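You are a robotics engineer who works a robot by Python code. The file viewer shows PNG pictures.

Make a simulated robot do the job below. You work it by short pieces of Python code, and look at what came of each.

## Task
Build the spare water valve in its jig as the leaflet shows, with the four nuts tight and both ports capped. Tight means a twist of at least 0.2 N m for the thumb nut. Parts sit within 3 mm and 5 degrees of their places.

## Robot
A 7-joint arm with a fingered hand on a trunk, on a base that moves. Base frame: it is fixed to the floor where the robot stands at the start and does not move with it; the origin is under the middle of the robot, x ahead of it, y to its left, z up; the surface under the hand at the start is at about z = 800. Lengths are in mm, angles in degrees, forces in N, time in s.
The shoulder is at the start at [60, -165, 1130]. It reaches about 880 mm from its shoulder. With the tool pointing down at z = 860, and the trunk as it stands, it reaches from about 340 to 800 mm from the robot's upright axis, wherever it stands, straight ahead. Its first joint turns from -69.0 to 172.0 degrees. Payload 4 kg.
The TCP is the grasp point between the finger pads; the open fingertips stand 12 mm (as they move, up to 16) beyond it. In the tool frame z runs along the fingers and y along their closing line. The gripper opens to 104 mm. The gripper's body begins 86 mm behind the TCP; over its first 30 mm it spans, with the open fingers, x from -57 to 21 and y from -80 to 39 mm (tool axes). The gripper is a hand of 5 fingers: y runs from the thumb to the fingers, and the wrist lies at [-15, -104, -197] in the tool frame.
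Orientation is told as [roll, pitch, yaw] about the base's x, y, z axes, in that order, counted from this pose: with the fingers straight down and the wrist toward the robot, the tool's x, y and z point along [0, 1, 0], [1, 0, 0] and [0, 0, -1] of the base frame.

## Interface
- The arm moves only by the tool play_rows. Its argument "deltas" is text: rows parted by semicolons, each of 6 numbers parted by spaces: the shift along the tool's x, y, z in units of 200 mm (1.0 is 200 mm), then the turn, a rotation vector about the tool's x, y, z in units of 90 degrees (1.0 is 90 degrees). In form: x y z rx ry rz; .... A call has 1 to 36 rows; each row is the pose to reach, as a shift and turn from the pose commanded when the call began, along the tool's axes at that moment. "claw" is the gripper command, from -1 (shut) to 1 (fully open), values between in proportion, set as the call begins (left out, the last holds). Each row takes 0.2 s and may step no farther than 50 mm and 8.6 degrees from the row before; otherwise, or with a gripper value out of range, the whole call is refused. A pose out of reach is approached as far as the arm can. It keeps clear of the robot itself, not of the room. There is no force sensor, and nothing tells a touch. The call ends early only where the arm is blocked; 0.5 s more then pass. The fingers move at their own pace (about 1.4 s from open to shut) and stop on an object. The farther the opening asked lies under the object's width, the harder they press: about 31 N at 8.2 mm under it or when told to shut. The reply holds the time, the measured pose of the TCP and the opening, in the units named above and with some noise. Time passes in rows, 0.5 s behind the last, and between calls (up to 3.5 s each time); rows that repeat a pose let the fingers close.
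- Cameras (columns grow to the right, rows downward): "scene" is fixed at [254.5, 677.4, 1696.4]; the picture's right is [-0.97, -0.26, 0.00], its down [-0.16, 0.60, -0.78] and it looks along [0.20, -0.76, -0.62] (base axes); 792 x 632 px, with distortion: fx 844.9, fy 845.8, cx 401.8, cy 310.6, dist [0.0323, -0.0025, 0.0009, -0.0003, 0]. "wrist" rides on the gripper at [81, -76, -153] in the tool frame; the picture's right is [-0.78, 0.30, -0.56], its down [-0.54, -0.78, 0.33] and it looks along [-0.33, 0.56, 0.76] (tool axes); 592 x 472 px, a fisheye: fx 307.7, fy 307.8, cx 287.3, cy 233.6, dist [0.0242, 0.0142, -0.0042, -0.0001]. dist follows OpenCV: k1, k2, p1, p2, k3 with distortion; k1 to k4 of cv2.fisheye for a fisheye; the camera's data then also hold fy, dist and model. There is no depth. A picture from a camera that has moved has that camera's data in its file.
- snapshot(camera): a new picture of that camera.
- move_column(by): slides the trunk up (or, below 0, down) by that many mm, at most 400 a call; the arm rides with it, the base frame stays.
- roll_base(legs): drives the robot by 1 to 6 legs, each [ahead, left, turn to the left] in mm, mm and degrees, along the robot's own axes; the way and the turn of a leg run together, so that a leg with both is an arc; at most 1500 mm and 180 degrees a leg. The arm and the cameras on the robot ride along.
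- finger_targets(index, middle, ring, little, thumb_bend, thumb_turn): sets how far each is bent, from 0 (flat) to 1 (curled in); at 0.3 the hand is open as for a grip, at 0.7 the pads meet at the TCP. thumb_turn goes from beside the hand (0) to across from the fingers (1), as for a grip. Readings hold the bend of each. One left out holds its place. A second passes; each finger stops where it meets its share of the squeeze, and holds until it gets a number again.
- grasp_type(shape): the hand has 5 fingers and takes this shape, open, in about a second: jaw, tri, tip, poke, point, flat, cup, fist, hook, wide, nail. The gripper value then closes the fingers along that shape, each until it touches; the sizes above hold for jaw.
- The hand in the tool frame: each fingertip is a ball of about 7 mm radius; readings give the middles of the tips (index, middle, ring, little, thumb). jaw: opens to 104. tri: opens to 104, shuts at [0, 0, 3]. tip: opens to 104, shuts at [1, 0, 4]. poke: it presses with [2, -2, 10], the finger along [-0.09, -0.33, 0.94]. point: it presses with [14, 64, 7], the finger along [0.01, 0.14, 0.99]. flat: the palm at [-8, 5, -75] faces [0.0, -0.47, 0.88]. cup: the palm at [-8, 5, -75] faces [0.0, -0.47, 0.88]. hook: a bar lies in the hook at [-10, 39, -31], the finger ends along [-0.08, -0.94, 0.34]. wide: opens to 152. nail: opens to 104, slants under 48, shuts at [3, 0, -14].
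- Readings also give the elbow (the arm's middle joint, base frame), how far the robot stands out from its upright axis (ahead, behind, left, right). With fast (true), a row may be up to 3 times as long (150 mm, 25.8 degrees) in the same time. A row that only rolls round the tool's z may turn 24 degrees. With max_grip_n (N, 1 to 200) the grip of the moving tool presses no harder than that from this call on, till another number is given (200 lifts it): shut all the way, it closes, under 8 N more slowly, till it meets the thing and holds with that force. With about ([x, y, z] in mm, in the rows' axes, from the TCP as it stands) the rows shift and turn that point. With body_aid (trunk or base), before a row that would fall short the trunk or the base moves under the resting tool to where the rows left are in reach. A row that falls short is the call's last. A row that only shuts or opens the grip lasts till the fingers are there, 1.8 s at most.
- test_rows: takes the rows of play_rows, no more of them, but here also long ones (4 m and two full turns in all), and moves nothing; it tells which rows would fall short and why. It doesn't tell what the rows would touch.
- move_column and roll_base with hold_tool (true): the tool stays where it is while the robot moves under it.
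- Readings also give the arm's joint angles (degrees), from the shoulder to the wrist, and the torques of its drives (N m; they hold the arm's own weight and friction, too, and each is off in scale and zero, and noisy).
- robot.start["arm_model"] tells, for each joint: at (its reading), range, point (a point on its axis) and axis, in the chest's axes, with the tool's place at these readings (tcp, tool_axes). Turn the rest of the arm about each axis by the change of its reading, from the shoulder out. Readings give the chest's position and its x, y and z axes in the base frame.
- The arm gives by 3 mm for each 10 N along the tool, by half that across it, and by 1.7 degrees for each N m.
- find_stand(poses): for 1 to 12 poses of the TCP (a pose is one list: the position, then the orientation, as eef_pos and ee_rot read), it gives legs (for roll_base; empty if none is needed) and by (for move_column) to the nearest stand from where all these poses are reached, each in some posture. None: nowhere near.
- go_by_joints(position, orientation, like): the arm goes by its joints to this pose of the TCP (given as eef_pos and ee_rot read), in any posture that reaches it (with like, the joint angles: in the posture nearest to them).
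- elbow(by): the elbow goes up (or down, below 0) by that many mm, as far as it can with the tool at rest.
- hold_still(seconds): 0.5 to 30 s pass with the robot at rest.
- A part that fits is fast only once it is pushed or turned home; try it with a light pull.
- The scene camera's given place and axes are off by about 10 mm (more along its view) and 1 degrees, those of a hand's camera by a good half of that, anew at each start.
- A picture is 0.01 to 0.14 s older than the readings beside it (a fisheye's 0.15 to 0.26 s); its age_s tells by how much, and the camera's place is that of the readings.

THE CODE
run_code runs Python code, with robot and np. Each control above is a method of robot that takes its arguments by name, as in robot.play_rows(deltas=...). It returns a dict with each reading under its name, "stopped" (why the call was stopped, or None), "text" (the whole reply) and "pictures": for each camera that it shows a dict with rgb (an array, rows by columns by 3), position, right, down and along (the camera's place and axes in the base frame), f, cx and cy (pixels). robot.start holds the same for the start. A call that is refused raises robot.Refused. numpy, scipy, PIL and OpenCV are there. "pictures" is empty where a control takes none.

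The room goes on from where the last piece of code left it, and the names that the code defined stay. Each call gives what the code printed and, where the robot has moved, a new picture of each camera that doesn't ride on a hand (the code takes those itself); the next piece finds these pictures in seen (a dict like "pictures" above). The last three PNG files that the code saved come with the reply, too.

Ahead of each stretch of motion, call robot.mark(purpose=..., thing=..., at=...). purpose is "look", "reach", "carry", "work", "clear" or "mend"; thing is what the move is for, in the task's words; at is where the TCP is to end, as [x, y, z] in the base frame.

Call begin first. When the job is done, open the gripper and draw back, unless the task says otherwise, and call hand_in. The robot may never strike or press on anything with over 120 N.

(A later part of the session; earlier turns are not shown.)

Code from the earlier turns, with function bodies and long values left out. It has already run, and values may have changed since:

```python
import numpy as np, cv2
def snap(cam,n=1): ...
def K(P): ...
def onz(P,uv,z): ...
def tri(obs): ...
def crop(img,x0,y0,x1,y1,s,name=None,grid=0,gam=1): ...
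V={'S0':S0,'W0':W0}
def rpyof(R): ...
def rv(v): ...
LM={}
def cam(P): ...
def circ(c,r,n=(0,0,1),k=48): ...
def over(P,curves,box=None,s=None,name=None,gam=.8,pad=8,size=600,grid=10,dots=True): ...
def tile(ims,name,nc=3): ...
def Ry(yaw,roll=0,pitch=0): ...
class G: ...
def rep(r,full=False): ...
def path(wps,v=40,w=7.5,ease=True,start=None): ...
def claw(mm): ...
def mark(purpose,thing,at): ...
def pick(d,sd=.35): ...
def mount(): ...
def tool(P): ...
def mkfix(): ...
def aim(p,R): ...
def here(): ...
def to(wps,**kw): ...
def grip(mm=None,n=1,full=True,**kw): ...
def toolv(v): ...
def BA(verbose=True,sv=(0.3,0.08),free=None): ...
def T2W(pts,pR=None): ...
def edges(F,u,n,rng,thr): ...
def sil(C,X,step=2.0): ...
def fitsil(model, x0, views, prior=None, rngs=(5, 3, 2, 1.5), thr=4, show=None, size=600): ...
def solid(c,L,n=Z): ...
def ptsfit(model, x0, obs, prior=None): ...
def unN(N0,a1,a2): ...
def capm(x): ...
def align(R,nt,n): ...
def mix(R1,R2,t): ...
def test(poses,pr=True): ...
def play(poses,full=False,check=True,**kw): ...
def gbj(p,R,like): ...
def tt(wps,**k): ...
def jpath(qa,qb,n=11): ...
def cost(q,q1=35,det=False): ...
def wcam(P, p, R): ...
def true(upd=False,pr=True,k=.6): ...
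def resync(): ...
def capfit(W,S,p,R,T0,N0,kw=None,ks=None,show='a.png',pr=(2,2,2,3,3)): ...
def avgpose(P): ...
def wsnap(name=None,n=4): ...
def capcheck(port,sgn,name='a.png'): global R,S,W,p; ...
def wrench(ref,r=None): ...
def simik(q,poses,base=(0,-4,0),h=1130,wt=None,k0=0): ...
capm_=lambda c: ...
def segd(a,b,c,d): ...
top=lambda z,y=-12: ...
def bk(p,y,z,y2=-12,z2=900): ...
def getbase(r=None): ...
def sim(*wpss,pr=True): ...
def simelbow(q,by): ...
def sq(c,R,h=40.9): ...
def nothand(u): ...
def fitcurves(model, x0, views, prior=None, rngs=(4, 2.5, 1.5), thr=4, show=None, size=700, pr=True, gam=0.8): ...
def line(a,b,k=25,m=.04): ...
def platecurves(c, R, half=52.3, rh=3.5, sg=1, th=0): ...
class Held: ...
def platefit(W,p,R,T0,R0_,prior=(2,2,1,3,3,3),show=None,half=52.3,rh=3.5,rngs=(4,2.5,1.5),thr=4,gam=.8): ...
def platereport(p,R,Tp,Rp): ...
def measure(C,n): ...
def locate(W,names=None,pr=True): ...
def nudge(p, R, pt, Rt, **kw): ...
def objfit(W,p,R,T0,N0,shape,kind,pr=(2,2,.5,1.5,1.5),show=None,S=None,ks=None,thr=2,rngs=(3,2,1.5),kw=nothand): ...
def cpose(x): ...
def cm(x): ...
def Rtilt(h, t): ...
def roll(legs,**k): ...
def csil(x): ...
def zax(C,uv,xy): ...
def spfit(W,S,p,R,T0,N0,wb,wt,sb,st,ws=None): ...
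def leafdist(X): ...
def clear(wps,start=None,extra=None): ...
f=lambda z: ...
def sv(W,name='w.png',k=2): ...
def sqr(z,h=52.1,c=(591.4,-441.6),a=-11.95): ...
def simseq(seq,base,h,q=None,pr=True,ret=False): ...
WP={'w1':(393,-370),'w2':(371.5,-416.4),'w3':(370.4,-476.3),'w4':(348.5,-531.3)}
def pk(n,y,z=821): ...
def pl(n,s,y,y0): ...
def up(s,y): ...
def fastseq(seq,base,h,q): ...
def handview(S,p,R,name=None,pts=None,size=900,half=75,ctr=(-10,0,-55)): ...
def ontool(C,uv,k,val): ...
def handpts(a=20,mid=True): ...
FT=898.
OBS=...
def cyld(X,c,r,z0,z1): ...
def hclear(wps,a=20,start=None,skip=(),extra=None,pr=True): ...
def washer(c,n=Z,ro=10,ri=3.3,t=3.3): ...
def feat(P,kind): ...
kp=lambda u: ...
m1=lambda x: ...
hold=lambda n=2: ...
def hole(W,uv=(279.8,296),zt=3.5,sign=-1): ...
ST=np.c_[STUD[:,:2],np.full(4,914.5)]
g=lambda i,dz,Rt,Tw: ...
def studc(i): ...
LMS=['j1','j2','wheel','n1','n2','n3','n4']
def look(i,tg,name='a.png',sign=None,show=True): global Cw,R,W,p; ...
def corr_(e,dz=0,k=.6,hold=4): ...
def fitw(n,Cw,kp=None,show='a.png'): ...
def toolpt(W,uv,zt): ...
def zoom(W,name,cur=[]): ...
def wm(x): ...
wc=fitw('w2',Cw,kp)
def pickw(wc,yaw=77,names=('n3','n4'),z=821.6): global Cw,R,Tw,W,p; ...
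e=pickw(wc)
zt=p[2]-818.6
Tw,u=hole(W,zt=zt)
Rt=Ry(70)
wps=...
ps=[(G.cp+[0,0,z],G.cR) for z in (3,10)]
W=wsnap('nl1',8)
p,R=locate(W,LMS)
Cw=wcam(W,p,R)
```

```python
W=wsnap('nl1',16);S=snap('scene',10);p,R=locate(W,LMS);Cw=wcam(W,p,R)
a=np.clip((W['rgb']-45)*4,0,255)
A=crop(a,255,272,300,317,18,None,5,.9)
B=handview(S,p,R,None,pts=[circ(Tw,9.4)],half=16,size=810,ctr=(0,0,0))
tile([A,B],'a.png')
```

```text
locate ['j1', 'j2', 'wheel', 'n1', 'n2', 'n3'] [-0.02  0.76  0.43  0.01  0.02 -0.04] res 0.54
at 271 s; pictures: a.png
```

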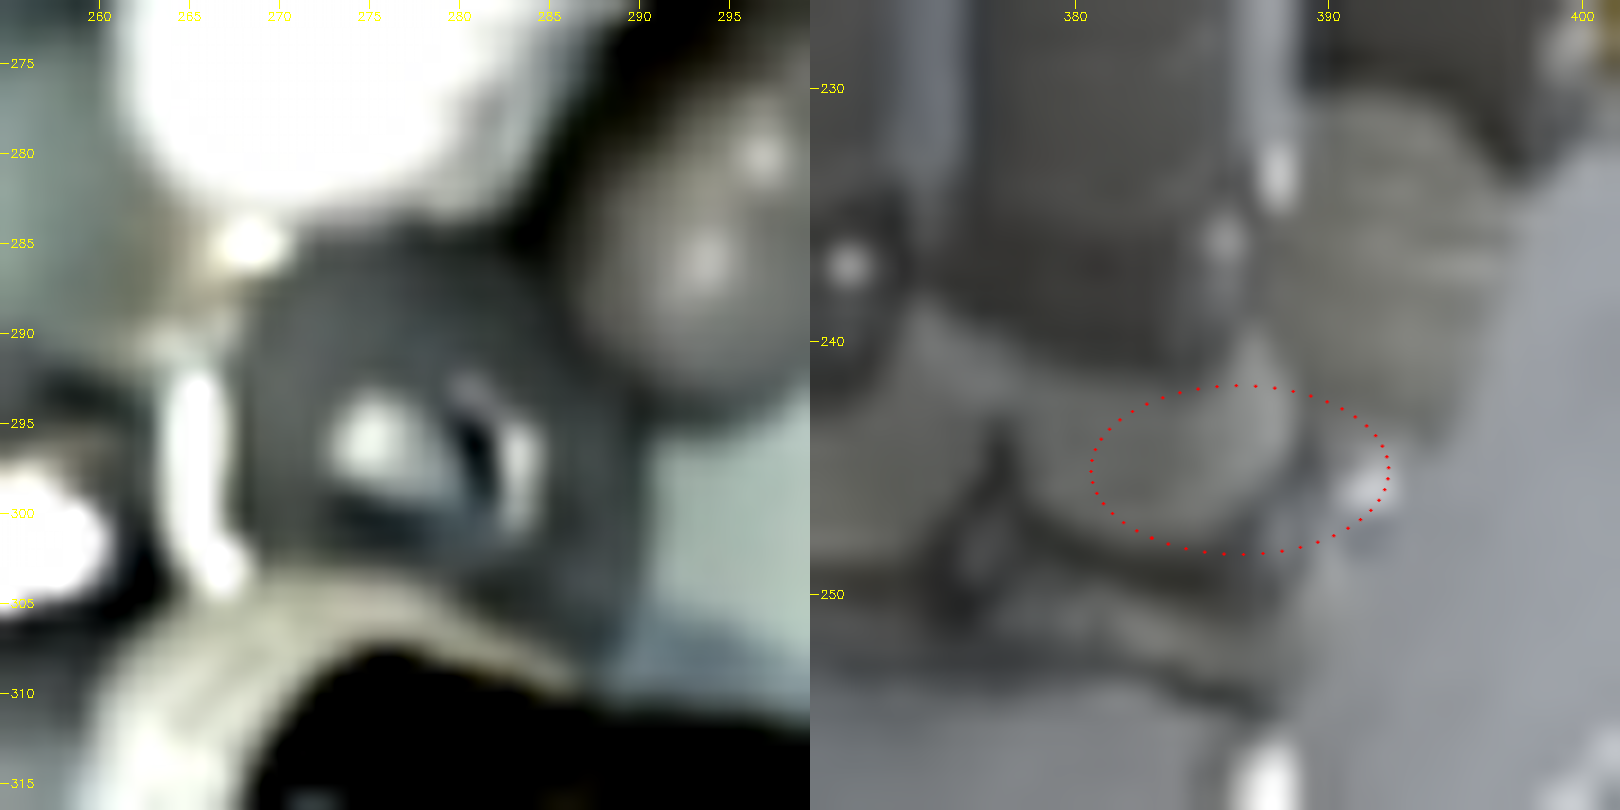

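```python
uvh=np.array([277.2,297.3])
Tw=toolpt(W,uvh,6.0);print(Tw)
st=onz(Cw,(260.5,299.6),914.5)[0];print(st-ST[1]);tg=(st*.7+ST[1]*.3)
def down(e,dz,k=.75):
    c0=G.cp-np.r_[e[:2]*k,0]
    play([(G.cp*(1-t)+c0*t-[0,0,dz*s],G.cR) for t,s in ((.5,.2),(1,.5),(1,.8),(1,1),(1,1),(1,1),(1,1),(1,1))],full=True)
e=p+R@Tw-tg;print(e);down(e,e[2]-3.3)
look(1,tg,show=False)
zoom(W,'a.png',[circ(p+R@Tw,3.4,k=16),circ(tg,2.7,k=16)]);
```

```text
[-1.49  0.04  6.  ]
[0.07 0.24 0.  ]
[ 1.42 -1.57 19.14]
t 272.3 pos [559.2, -391.3, 925.7] rot [-0.2, -0.1, 70.0] w 10.4 | meas-cmd [0.4 1.6 1.8] [ 0.  -0.2 -0. ] | q [30, 42, -37, 80, 84, -71, -70] 
   tips [[8.9, 10.1, 4.5], [-9.4, 12.6, 4.1], [-24.5, -6.4, -56.4], [-35.4, -8.2, -63.0], [0.1, -15.0, 3.1]] bend [0.67, 0.66, 0.96, 0.97, 0.65, 1.0] tq [12.91, 7.51, 5.96, 4.92, 0.71, 0.14, -0.01]
  locate ['j1', 'j2', 'wheel', 'n1', 'n2', 'n3'] [-0.71 -0.67  0.14 -0.05  0.04 -0.04] res 0.53
washer - stud [0.43 0.05 4.7 ]
at 272 s; pictures: scene, a.png
```

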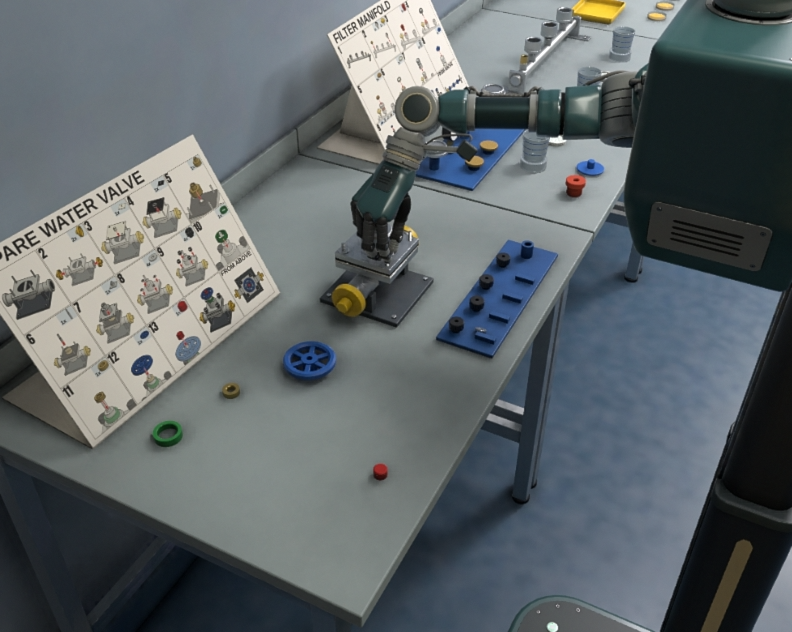

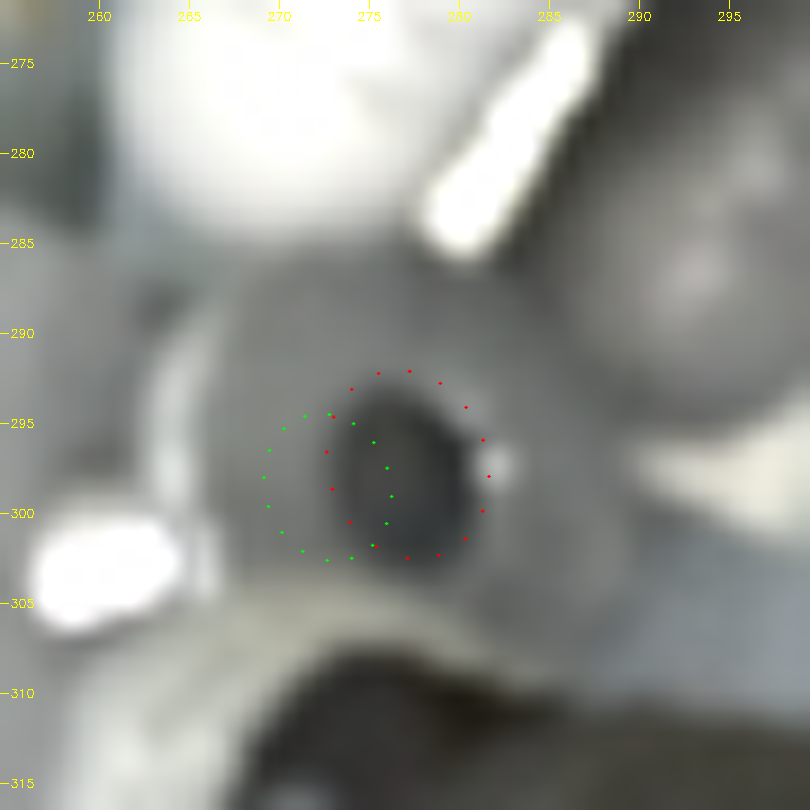

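```python
uvh=np.array([276.7,298.4])
def insert(uvh,z1,z2,zend,k=.85):
    Ta=toolpt(W,uvh,z1);Tb_=toolpt(W,uvh,z2)
    ea=p+R@Ta-tg;eb=p+R@Tb_-tg;print(Ta,ea,Tb_,eb)
    A_=G.cp-np.r_[ea[:2]*k,ea[2]-1.1];B_=G.cp-np.r_[eb[:2]*k,eb[2]-.6];zE=G.cp[2]-(p[2]-zend)
    ps=[np.r_[A_[:2],(A_[2]+G.cp[2])/2],A_,(A_+B_)/2,B_]+[np.r_[B_[:2],z] for z in np.linspace(B_[2],zE,4)[1:]]
    play([(a,G.cR) for a in ps+[ps[-1]]*3],full=True)
insert(uvh,7.0,5.6,913.5)
look(1,tg,show=False)
zoom(W,'a.png',[circ(p+R@Tw,3.4,k=16),circ(tg,2.7,k=16)]);
```

```text
[-1.91 -0.35  7.  ] [ 0.7  -0.46  3.7 ] [-1.2  -0.99  5.6 ] [-0.18 -0.82  5.1 ]
t 274.4 pos [558.3, -391.3, 912.7] rot [-0.2, -0.1, 70.0] w 11.5 | meas-cmd [-0.6  0.9  0.5] [ 0.  -0.2 -0. ] | q [29, 41, -37, 78, 84, -70, -71] 
   tips [[9.6, 12.0, 3.8], [-9.1, 13.5, 3.4], [-24.5, -6.4, -56.4], [-35.4, -8.2, -63.0], [-0.3, -14.0, 2.9]] bend [0.65, 0.66, 0.96, 0.97, 0.66, 1.0] tq [12.81, 8.07, 5.95, 5.01, 0.68, 0.13, 0.05]
  locate ['j1', 'j2', 'wheel', 'n1', 'n2', 'n3'] [ 0.19 -0.08  0.27 -0.03  0.02  0.01] res 0.50
washer - stud [ 0.17  0.84 -7.79]
at 274 s; pictures: scene, a.png
```

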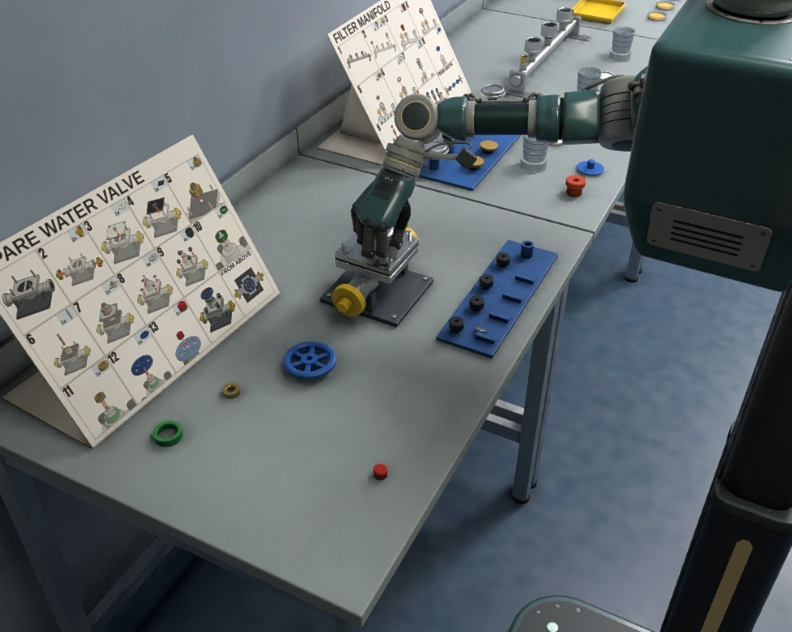

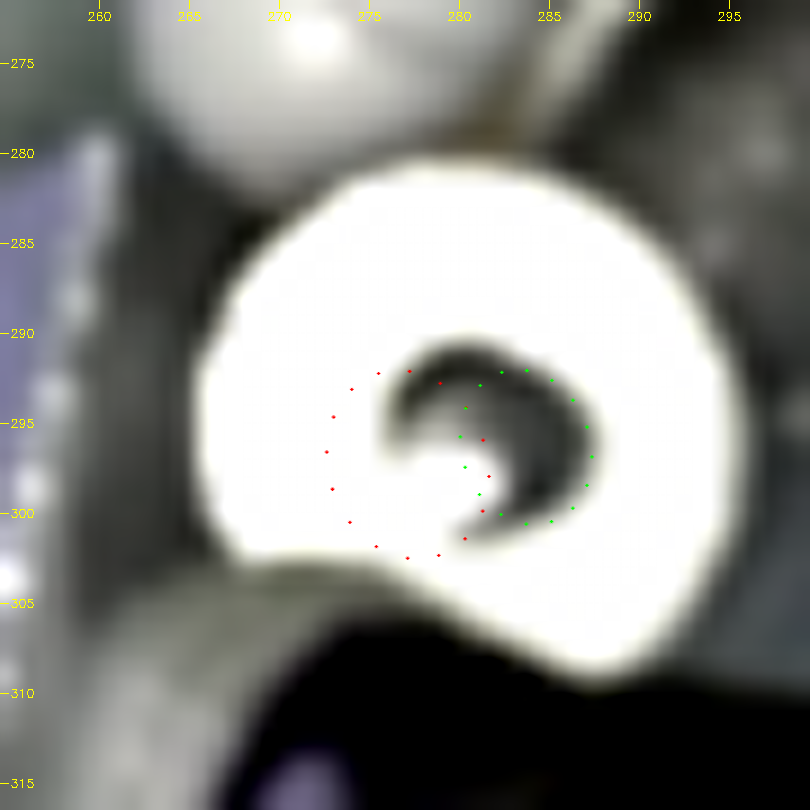

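```python
mark('clear','washer',[558,-391,945])
grip(20,n=2,full=True)
W=wsnap(None,6);p,R=locate(W,LMS);Cw=wcam(W,p,R)
over(Cw,[circ(np.r_[tg[:2],FT+2.3],9.4),circ(tg,2.7,k=16)],box=(245,270,305,330),size=700,name='a.png');
# the leaning washer, from the views gathered so far
for nm in ('nl1','fl1'):
    P_=V[nm];pp,RR=locate(P_,LMS,False);V[nm+'C']=wcam(P_,pp,RR)
P_=V['w4a'];V['w4aC']=wcam(P_,*locate(P_,['w2','n1'],False))
c1=np.r_[395.5,-373,812.5];n1_=np.array([-.02,-.35,.94])
m1=lambda x:[solid(c1+x[:3],[(1.1,9.4),(-1.1,9.4)],unN(n1_,x[3],x[4]))]
x=fitsil(m1,[0,0,0,0,0],[(V['nl1C'],'grey',1,None),(V['fl1C'],'grey',1,None),(V['w4aC'],'grey',1,None)],prior=[2,2,2,8,8],rngs=(2,1.5,1.5),thr=2,show='b.png')
print(c1+x[:3],unN(n1_,x[3],x[4]))
```

```text
t 275.4 pos [558.3, -391.4, 912.8] rot [-0.2, -0.1, 70.0] w 19.0 | meas-cmd [-0.6  0.8  0.6] [ 0.  -0.2 -0. ] | q [29, 41, -37, 78, 84, -70, -71] 
   tips [[9.4, 17.2, 3.8], [-8.7, 17.0, 4.6], [-24.9, -6.2, -54.8], [-35.8, -7.8, -61.9], [-0.2, -17.5, 2.7]] bend [0.62, 0.63, 0.95, 0.96, 0.63, 1.0] tq [12.55, 7.38, 6.23, 4.65, 0.69, 0.15, 0.06]
  locate ['j1', 'j2', 'wheel', 'n1', 'n2', 'n3'] [ 0.13 -0.01  0.28 -0.03  0.02  0.  ] res 0.48
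  fit [-0.11 -0.72  0.24 -9.96 -5.84] [(74, 0.19), (74, 0.07), (74, 0.21)]
[ 395.39 -373.72  812.74] [-0.19 -0.44  0.88]
at 275 s; pictures: scene, a.png, b.png
```

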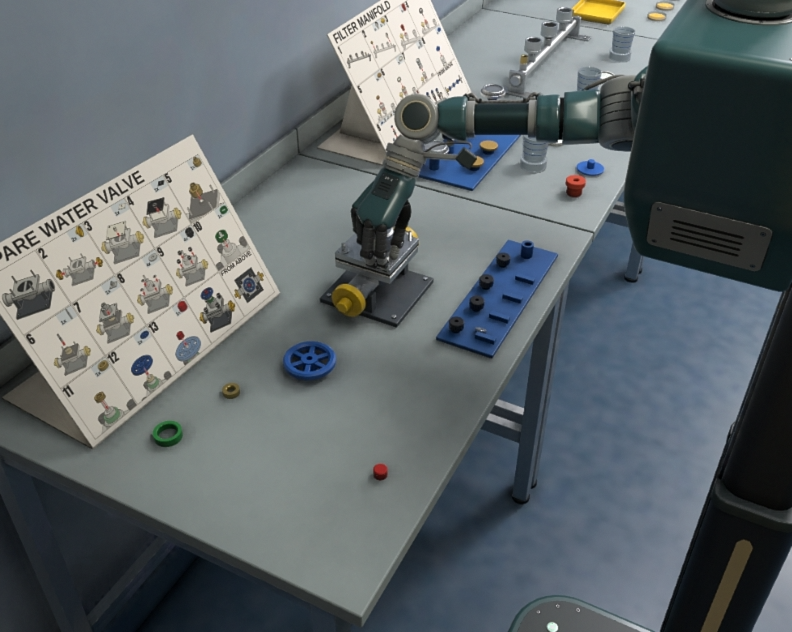

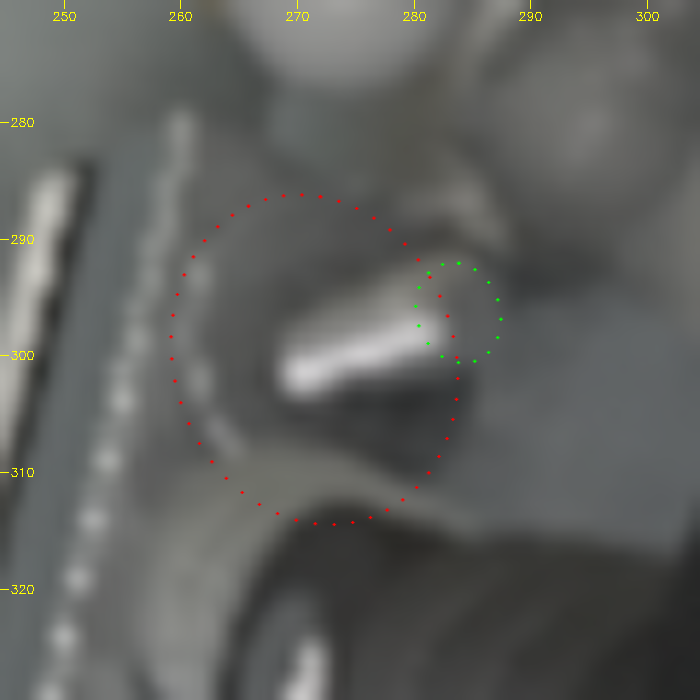

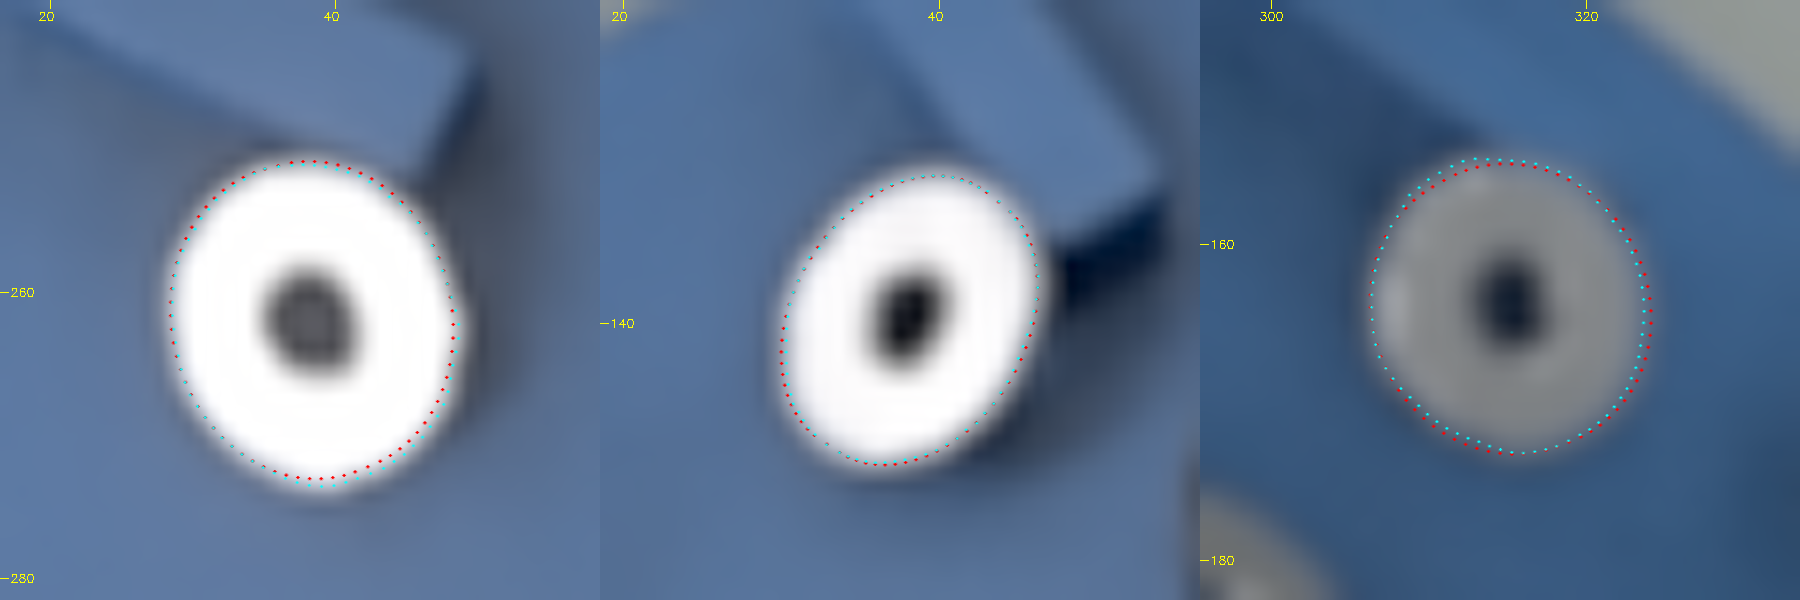

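```python
mark('reach','washer',[395.4,-373.7,812])
G.op=np.zeros(3);G.oR=np.eye(3)
w1c=c1+x[:3];w1n=unN(n1_,x[3],x[4])
wps=[(G.cp+[0,0,32],G.cR),(np.r_[520,-380,950],Ry(62)),(np.r_[455,-378,930],Ry(38))]
hclear(wps,a=18,skip=('NL',))
wps2=[(np.r_[400,-380,885],Ry(-8)),(np.r_[394,-377,862],Ry(-14))]
sim(wps,wps2)
to(wps,v=35,w=7.5)
r=robot.grasp_type(shape='nail');rep(r,True)
to(wps2,v=30,w=8,hold=4,claw=claw(29),max_grip_n=20,full=True)
W=wsnap('w1a',8);S=snap('scene',8);V['S_w1a']=S;sv(W)
p,R=locate(W,['n1','n2','n3','n4']);Cw=wcam(W,p,R);print(p,rpyof(R))
tips=np.array(G.r['fingertips'])
handview(S,p,R,'a.png',pts=[t[None] for t in tips],half=45,size=900,ctr=(0,0,-15));
```

```text
clearance [(np.float64(13.1), 'dome', 'th', [559, -392, 920]), (np.float64(13.8), 'neck', 'lt', [559, -392, 920]), (np.float64(16.1), 'dome2', 'th', [559, -392, 920])]
  0      [0, 58, -27, 113, 63, -46, -22] margin j4 31  elbz 1162 sp 175 elb [84, -558, 1187]
  1      [-27, 29, -9, 120, 4, -53, 30] margin j4 22  elbz 1099 sp 262 elb [-26, -410, 1099]
t 278.0 pos [454.2, -378.5, 929.2] rot [-0.1, -0.2, 38.1] w 19.0 | meas-cmd [-0.8 -0.5 -0.8] [ 0.  -0.2  0.1] | q [2, 58, -29, 113, 63, -46, -21] 
t 278.9 pos [454.7, -378.7, 928.8] rot [-0.1, -0.2, 38.1] w 96.5 | meas-cmd [-0.3 -0.7 -1.2] [ 0.  -0.2  0.1] | q [2, 58, -29, 112, 63, -46, -21] 
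   tips [[0.0, 56.1, 3.4], [-8.7, -5.5, -42.5], [-24.9, -6.2, -54.8], [-35.8, -7.8, -61.9], [-0.3, -59.2, 2.3]] bend [0.32, 0.91, 0.95, 0.96, 0.33, 0.98] tq [7.01, 9.95, 6.1, 4.55, 0.2, 0.57, -0.05]
t 282.3 pos [395.7, -378.1, 861.0] rot [0.1, -0.1, -14.1] w 29.6 | meas-cmd [ 1.7 -1.1 -1. ] [ 0.1 -0.1 -0.1] | q [-26, 30, -10, 119, 3, -53, 32] 
   tips [[1.9, 21.6, -14.6], [-9.3, -4.2, -46.9], [-24.9, -6.2, -54.8], [-35.8, -7.8, -61.9], [1.8, -22.5, -14.6]] bend [0.71, 0.93, 0.95, 0.96, 0.5, 1.0] tq [1.41, 6.63, 3.05, 6.73, -0.22, 0.58, -0.09]
  locate ['n1'] [-0.08  0.24 -0.15  0.    0.    0.  ] res 0.08
[ 395.04 -377.51  860.8 ] [  0.11  -0.08 -14.08]
at 282 s; pictures: scene, w.png, a.png
```

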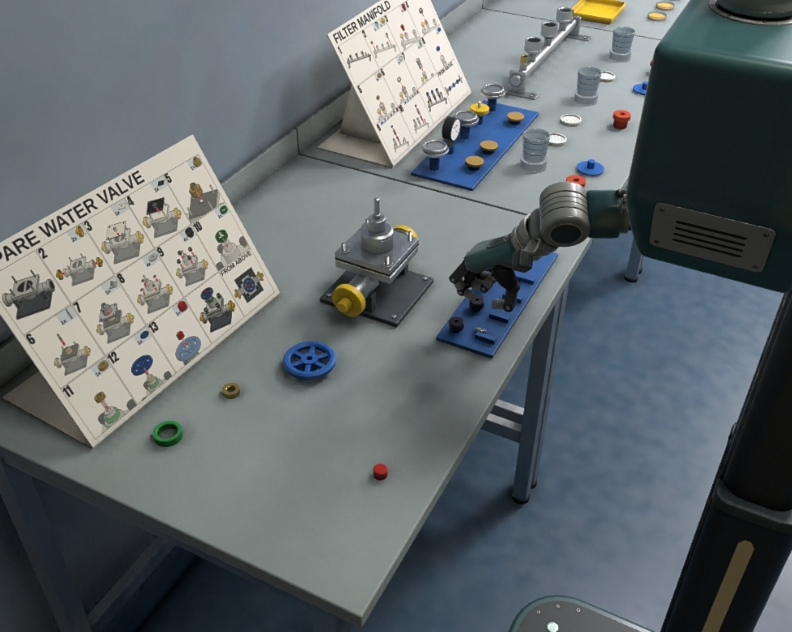

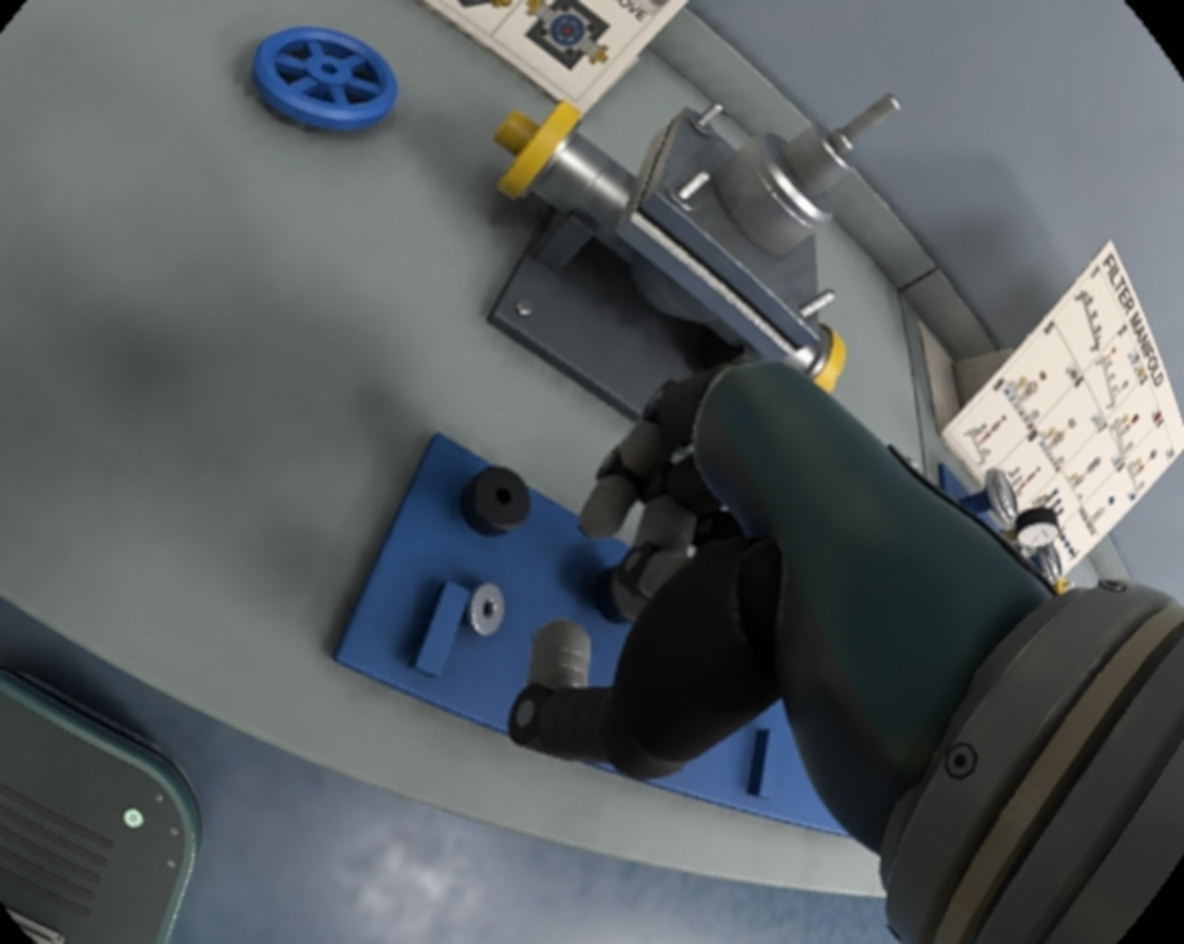

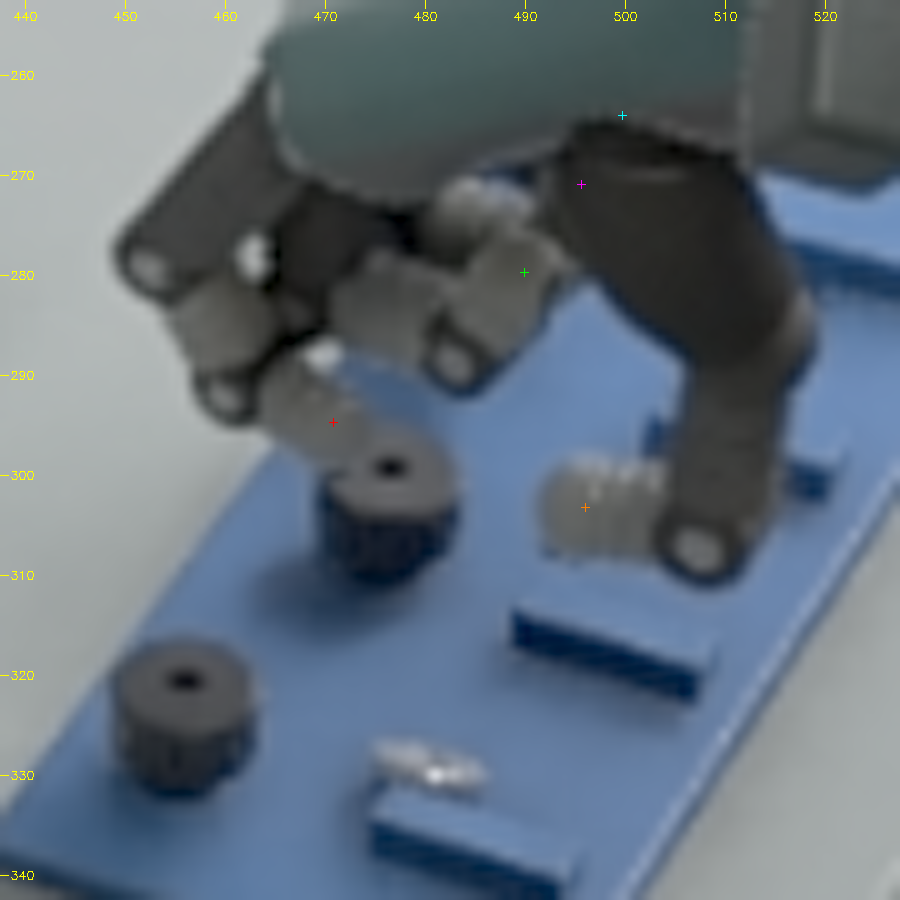

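```python
W=wsnap('w1a',12);S=snap('scene',16);p,R=locate(W,['n1']);Cw=wcam(W,p,R);C=cam(S)
A=crop(W['rgb'],195,225,325,385,6,None,10,.55)
B=crop(S['rgb'],445,268,522,345,12,None,10,.6)
tile([A,B],'a.png')
for n,a_,b_ in (('tIP',(507.8,307.5),(263,356)),):
    X,e=tri([(C,a_),(Cw,b_)]);print(n,np.round(R.T@(X-p),1),np.round(e,1))
print('iDIP',ontool(C,(460.2,292),0,10),'iPIP',ontool(C,(452,279),0,13),'mDIP',ontool(C,(483,288),0,-2))
```

```text
locate ['n1'] [-0.09  0.25 -0.16  0.    0.    0.  ] res 0.08
tIP [  7.6 -44.4 -18.9] [0.4 0.4]
iDIP [ 10.   36.8 -19.6] iPIP [ 13.   51.1 -42. ] mDIP [ -2.    3.3 -32.5]
at 282 s; pictures: a.png
```

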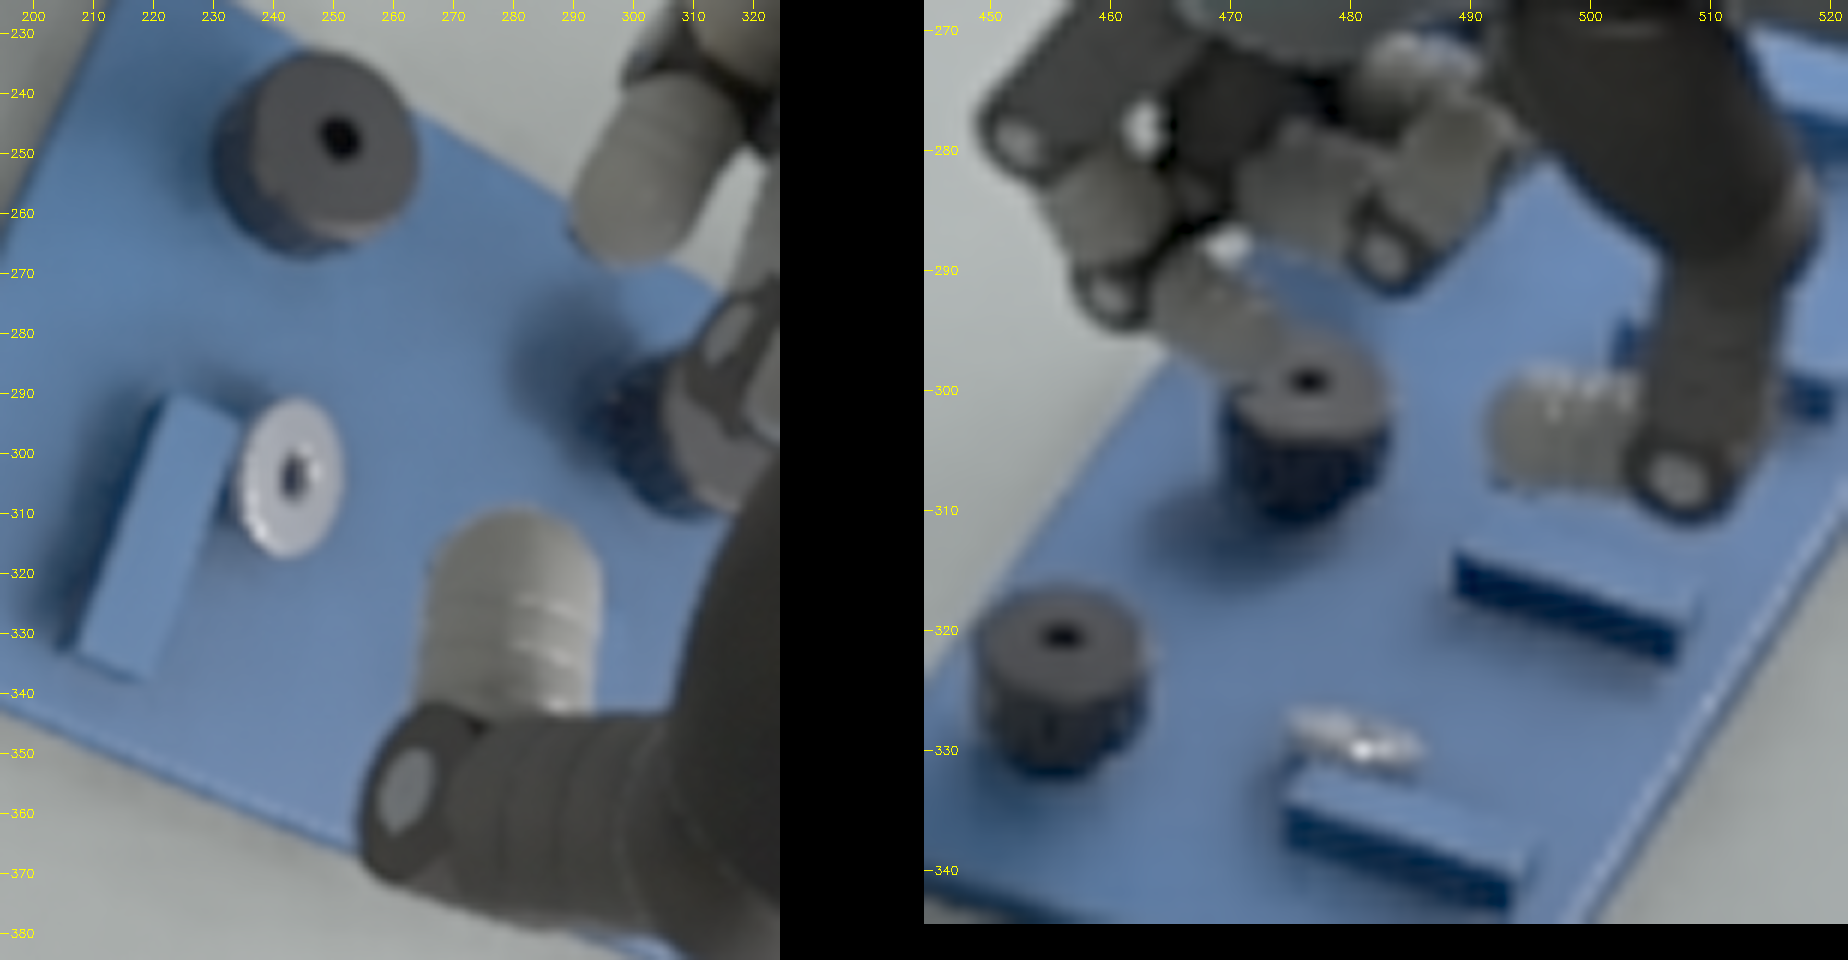

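```python
RC_=onz(Cw,[(223,290.3),(234.3,294.3),(218.3,337.5),(207,333.3)],816.8);print(np.round(RC_,1))
print(tri([(Cw,(207,333.3)),(C,(493.5,340.5))]),tri([(Cw,(223,290.3)),(C,(474.8,334.3))]))
x=fitsil(m1,x,[(V['nl1C'],'grey',1,None),(V['fl1C'],'grey',1,None),(V['w4aC'],'grey',1,None),(Cw,'grey',2,None)],rngs=(2,1.5,1.5),thr=2)
w1c=c1+x[:3];w1n=unN(n1_,x[3],x[4]);print(w1c,w1n)
def nailpts(a=22):
    d=22-a
    F={'ix':[((12,30,-80),11),((4,51-d*.6,-42),9.5),((2.3,36.8-d,-19.6),8),((1.9,a-.4,-14.6),7)],
       'th':[((0,-31,-88),12),((-1,-42,-65),16),((-2,-50+d*.6,-45),10),((-1.3,-44.4+d,-18.9),9),((1.8,-a-.5,-14.6),7.7)],
       'md':[((-9,34,-84),11),((-9,36,-40),9.5),((-9,4,-32),8),((-9.3,-4.2,-46.9),7)],
       'rg':[((-28,30,-85),11),((-28,28,-42),9.5),((-27,0,-38),8),((-26,-6.7,-54.7),7)],
       'lt':[((-46,20,-88),11),((-42,18,-50),9),((-38,-4,-46),8),((-36,-8,-62),7)],
       'p1':[((10,25,-86),12),((8,-45,-122),14)],'p2':[((-46,18,-90),12),((-42,-45,-122),14)],'p3':[((-18,28,-86),13),((-15,-50,-122),16),((-15,-104,-197),40)]}
    P_=[];r_=[];n_=[]
    for k,L in F.items():
        for (a1,r1),(a2,r2) in zip(L[:-1],L[1:]):
            for t in np.linspace(0,1,9): P_.append(np.array(a1)*(1-t)+np.array(a2)*t);r_.append(r1*(1-t)+r2*t);n_.append(k)
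    return np.array(P_),np.array(r_),n_
rc=RC_[:,:2].mean(0);ru=(RC_[0]+RC_[1]-RC_[2]-RC_[3])[:2];rl=np.linalg.norm(ru)/4;ru/=np.linalg.norm(ru);rw=np.linalg.norm((RC_[0]+RC_[3]-RC_[1]-RC_[2])[:2])/4
print(rc,np.degrees(np.arctan2(ru[1],ru[0])),rl,rw)
def raild(X):
    d=X[:,:2]-rc;a=np.c_[np.abs(d@ru)-rl,np.abs(d@[-ru[1],ru[0]])-rw,X[:,2]-816.8];return np.linalg.norm(np.maximum(a,0),axis=1)+np.minimum(a.max(1),0)
def w1pose(yaw,d,lean,zb=815.2):
    Rt=Ry(yaw)@rv([0,lean,0]);xs=Ry(yaw)[:,0]
    mid=np.r_[w1c[:2]-d*xs[:2],zb];return mid-Rt@np.r_[1.85,-.4,-14.6],Rt
for lean in (0,8):
  for yaw in (-14,-17,-20,-23):
    for d in (1,2,3):
        pt,Rt=w1pose(yaw,d,lean);H,r_,n_=nailpts(21);X=pt+H@Rt.T
        print(lean,yaw,d,'rail %.1f n1 %.1f n2 %.1f'%((raild(X)-r_).min(),(cyld(X,*OBS['n1'])-r_).min(),(cyld(X,*OBS['n2'])-r_).min()),np.round(Rt[:,2],2))
```

```text
[[ 401.2 -356.2  816.8]
 [ 400.6 -365.3  816.8]
 [ 367.4 -358.2  816.8]
 [ 368.6 -349.7  816.8]]
(array([ 369.09, -350.21,  815.37]), [np.float64(0.33489598426360945), np.float64(0.3348959842635325)]) (array([ 401.37, -356.5 ,  815.94]), [np.float64(0.10016430150548504), np.float64(0.10016430150563066)])
  fit [ 0.14 -1.19  1.04 -8.55 -4.31] [(74, 0.15), (74, 0.11), (74, 0.61), (52, 0.13)]
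[ 395.64 -374.19  813.54] [-0.17 -0.41  0.89]
[ 384.43 -357.38] -11.667109413176092 16.818468197613765 4.442446530953703
0 -14 1 rail 2.2 n1 -4.5 n2 7.2 [ 0.  0. -1.]
0 -14 2 rail 3.2 n1 -3.5 n2 6.7 [ 0.  0. -1.]
0 -14 3 rail 4.2 n1 -2.5 n2 6.2 [ 0.  0. -1.]
0 -17 1 rail 1.0 n1 -2.4 n2 6.6 [ 0.  0. -1.]
0 -17 2 rail 2.0 n1 -1.4 n2 6.2 [ 0.  0. -1.]
0 -17 3 rail 3.0 n1 -0.5 n2 5.8 [ 0.  0. -1.]
0 -20 1 rail -0.6 n1 -0.4 n2 6.3 [ 0.  0. -1.]
0 -20 2 rail 0.4 n1 0.6 n2 5.9 [ 0.  0. -1.]
0 -20 3 rail 1.4 n1 1.6 n2 5.6 [ 0.  0. -1.]
0 -23 1 rail -2.3 n1 1.6 n2 6.1 [ 0.  0. -1.]
0 -23 2 rail -1.3 n1 2.6 n2 5.8 [ 0.  0. -1.]
0 -23 3 rail -0.3 n1 3.6 n2 5.5 [ 0.  0. -1.]
8 -14 1 rail 2.2 n1 -3.2 n2 1.6 [ 0.03  0.14 -0.99]
8 -14 2 rail 3.2 n1 -2.2 n2 1.2 [ 0.03  0.14 -0.99]
8 -14 3 rail 4.2 n1 -1.2 n2 0.8 [ 0.03  0.14 -0.99]
8 -17 1 rail 1.1 n1 -1.3 n2 1.2 [ 0.04  0.13 -0.99]
8 -17 2 rail 2.1 n1 -0.3 n2 0.8 [ 0.04  0.13 -0.99]
8 -17 3 rail 3.1 n1 0.7 n2 0.5 [ 0.04  0.13 -0.99]
8 -20 1 rail -0.3 n1 0.6 n2 1.0 [ 0.05  0.13 -0.99]
8 -20 2 rail 0.7 n1 1.6 n2 0.7 [ 0.05  0.13 -0.99]
8 -20 3 rail 1.7 n1 2.6 n2 0.4 [ 0.05  0.13 -0.99]
8 -23 1 rail -2.0 n1 2.4 n2 1.0 [ 0.05  0.13 -0.99]
8 -23 2 rail -1.0 n1 3.4 n2 0.7 [ 0.05  0.13 -0.99]
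8 -23 3 rail -0.0 n1 4.4 n2 0.5 [ 0.05  0.13 -0.99]
at 282 s; pictures: none, as the robot has not moved
```

```python
pt,Rt=w1pose(-20,2.6,3,815.3)
G.op=p-G.cp; G.oR=R@G.cR.T
to([(pt+[0,0,38],Rt),(pt+[0,0,19],Rt)],v=10,w=4,hold=4)
def chk():
    global W,p,R,Cw
    W=wsnap(None,6);p,R=locate(W,['n1','j1','wheel']);Cw=wcam(W,p,R)
    H,r_,n_=nailpts(21.8);X=np.r_[p[:2],pt[2]]+H@R.T
    print('err',np.round(p-pt,1),np.round(rpyof(R)-rpyof(Rt),1),'at depth: rail %.1f n1 %.1f n2 %.1f'%((raild(X)-r_).min(),(cyld(X,*OBS['n1'])-r_).min(),(cyld(X,*OBS['n2'])-r_).min()))
    over(Cw,[circ(w1c+1.1*w1n,9.4,w1n),np.vstack([np.linspace(RC_[i],RC_[(i+1)%4],8) for i in range(4)]),circ(LM['n1'],12)],box=(215,215,345,345),size=900,name='a.png',gam=.6)
chk()
```

```text
t 284.3 pos [395.2, -378.4, 820.3] rot [3.0, 0.0, -20.0] w 29.6 | meas-cmd [ 1.5 -1.1 -0.5] [ 0.1 -0.1 -0.1] | q [-26, 25, -9, 111, 0, -47, 35] 
  locate ['n1', 'j1'] [ 0.19  0.59  0.12  0.   -0.01  0.04] res 0.75
err [ 0.1 -0.3 19.6] [ 0. -0.  0.] at depth: rail 1.4 n1 2.1 n2 3.7
at 284 s; pictures: scene, a.png
```

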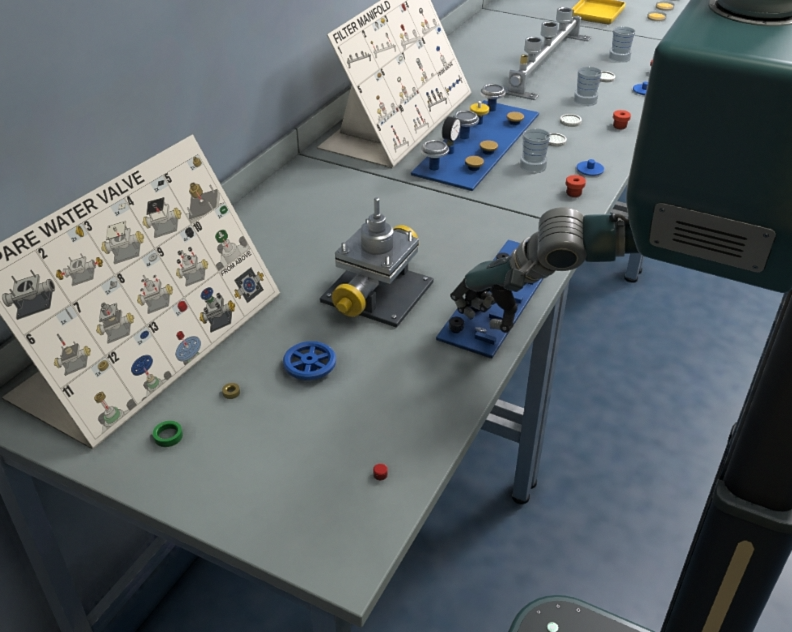

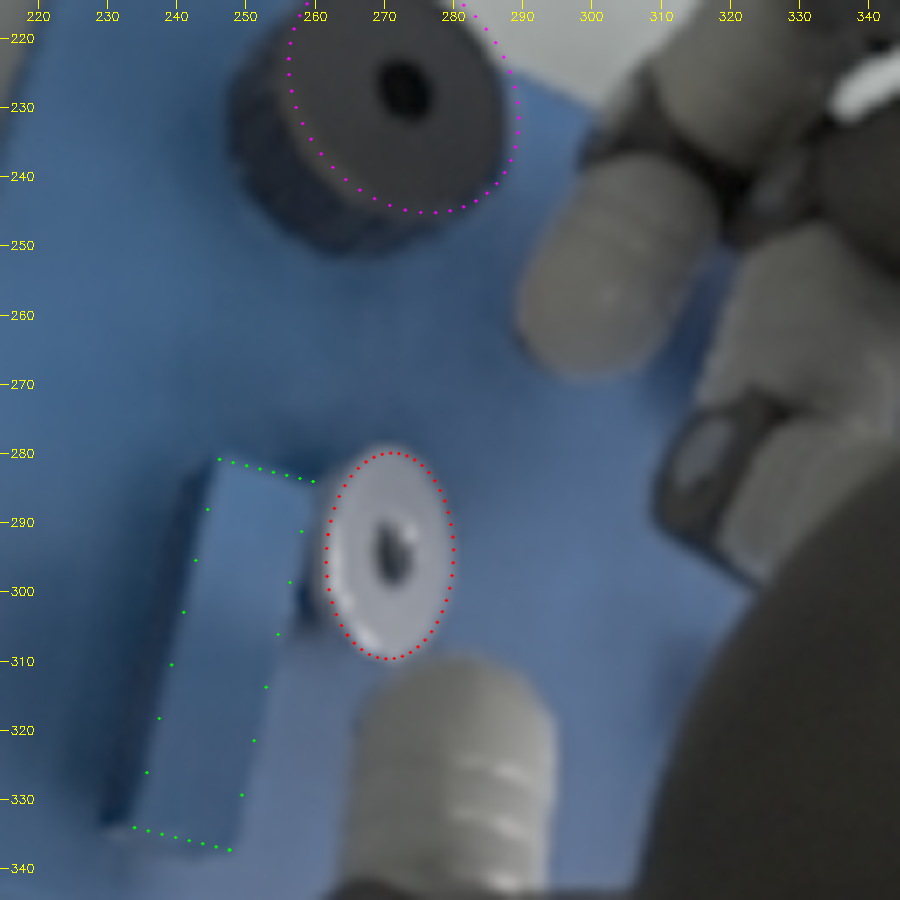

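```python
ref=G.r
dz=p[2]-pt[2]
play([(G.cp+[0,.1,-z*dz],G.cR) for z in (.15,.4,.65,.85,.95,1,1,1,1,1)],full=True)
chk();print(wrench(ref))
```

```text
t 286.4 pos [395.5, -377.8, 800.8] rot [3.1, -0.1, -20.0] w 28.6 | meas-cmd [ 1.8 -0.6 -0.4] [ 0.2 -0.2 -0.1] | q [-25, 23, -10, 108, -1, -44, 35] 
   tips [[2.3, 21.5, -14.0], [-9.3, -4.2, -46.9], [-24.9, -6.2, -54.8], [-35.8, -7.8, -61.9], [1.8, -22.5, -14.6]] bend [0.71, 0.93, 0.95, 0.96, 0.5, 1.0] tq [-0.38, 4.72, 1.83, 5.84, -0.21, 0.24, 0.0]
  locate ['j1'] [ 0.62  0.66  0.41 -0.   -0.02  0.03] res 0.44
err [1.6 1.2 0.6] [ 0.1 -0.1  0.1] at depth: rail -0.5 n1 0.2 n2 4.2
(array([ 0.1, -0. , -2.9]), array([-0.02, -0.01, -0.05]))
at 286 s; pictures: scene, a.png
```

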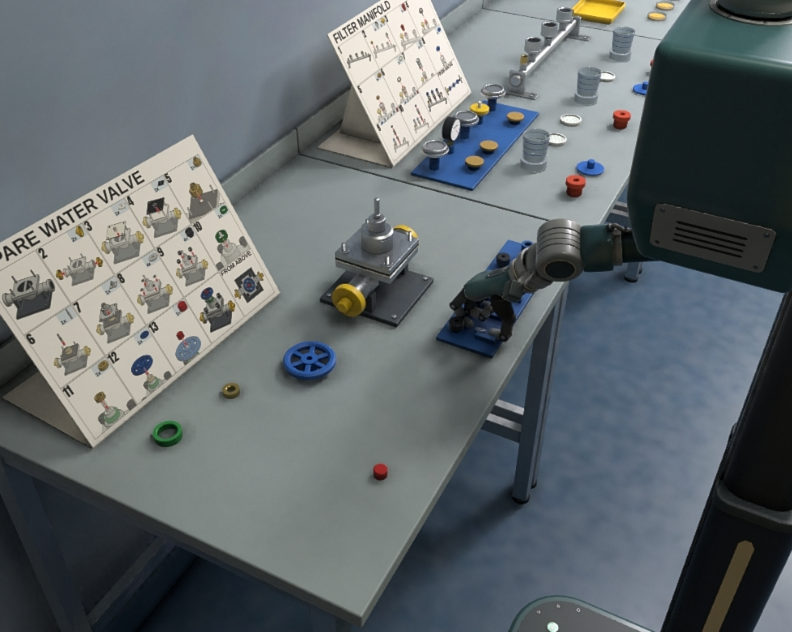

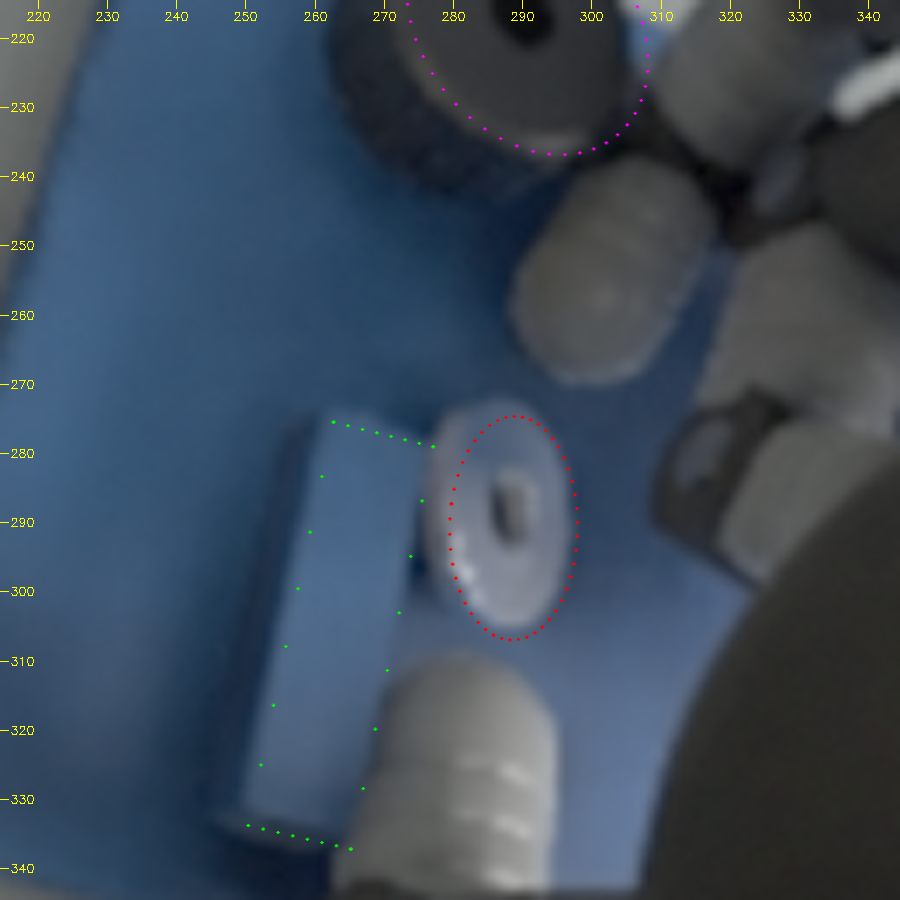

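```python
grip(11,n=3,max_grip_n=4)
W=wsnap(None,6);S=snap('scene',8);p,R=tool(W);Cw=wcam(W,p,R)
A=crop(W['rgb'],250,245,330,325,10,None,10,.55)
B=handview(S,p,R,None,half=22,size=800,ctr=(0,0,-12))
tile([A,B],'a.png')
```

```text
t 287.5 pos [394.9, -378.4, 799.6] rot [3.1, -0.1, -20.0] w 15.7 | meas-cmd [ 1.2 -1.2 -1.6] [ 0.2 -0.2 -0.1] | q [-25, 23, -10, 108, -1, -44, 35] 
   tips [[2.8, 13.0, -13.8], [-8.9, -4.1, -47.9], [-25.0, -6.6, -56.7], [-36.7, -7.8, -63.0], [3.0, -16.6, -14.5]] bend [0.74, 0.94, 0.96, 0.97, 0.5, 1.0] tq [0.4, 4.62, 2.17, 5.72, -0.24, 0.35, -0.02]
at 288 s; pictures: scene, a.png
```

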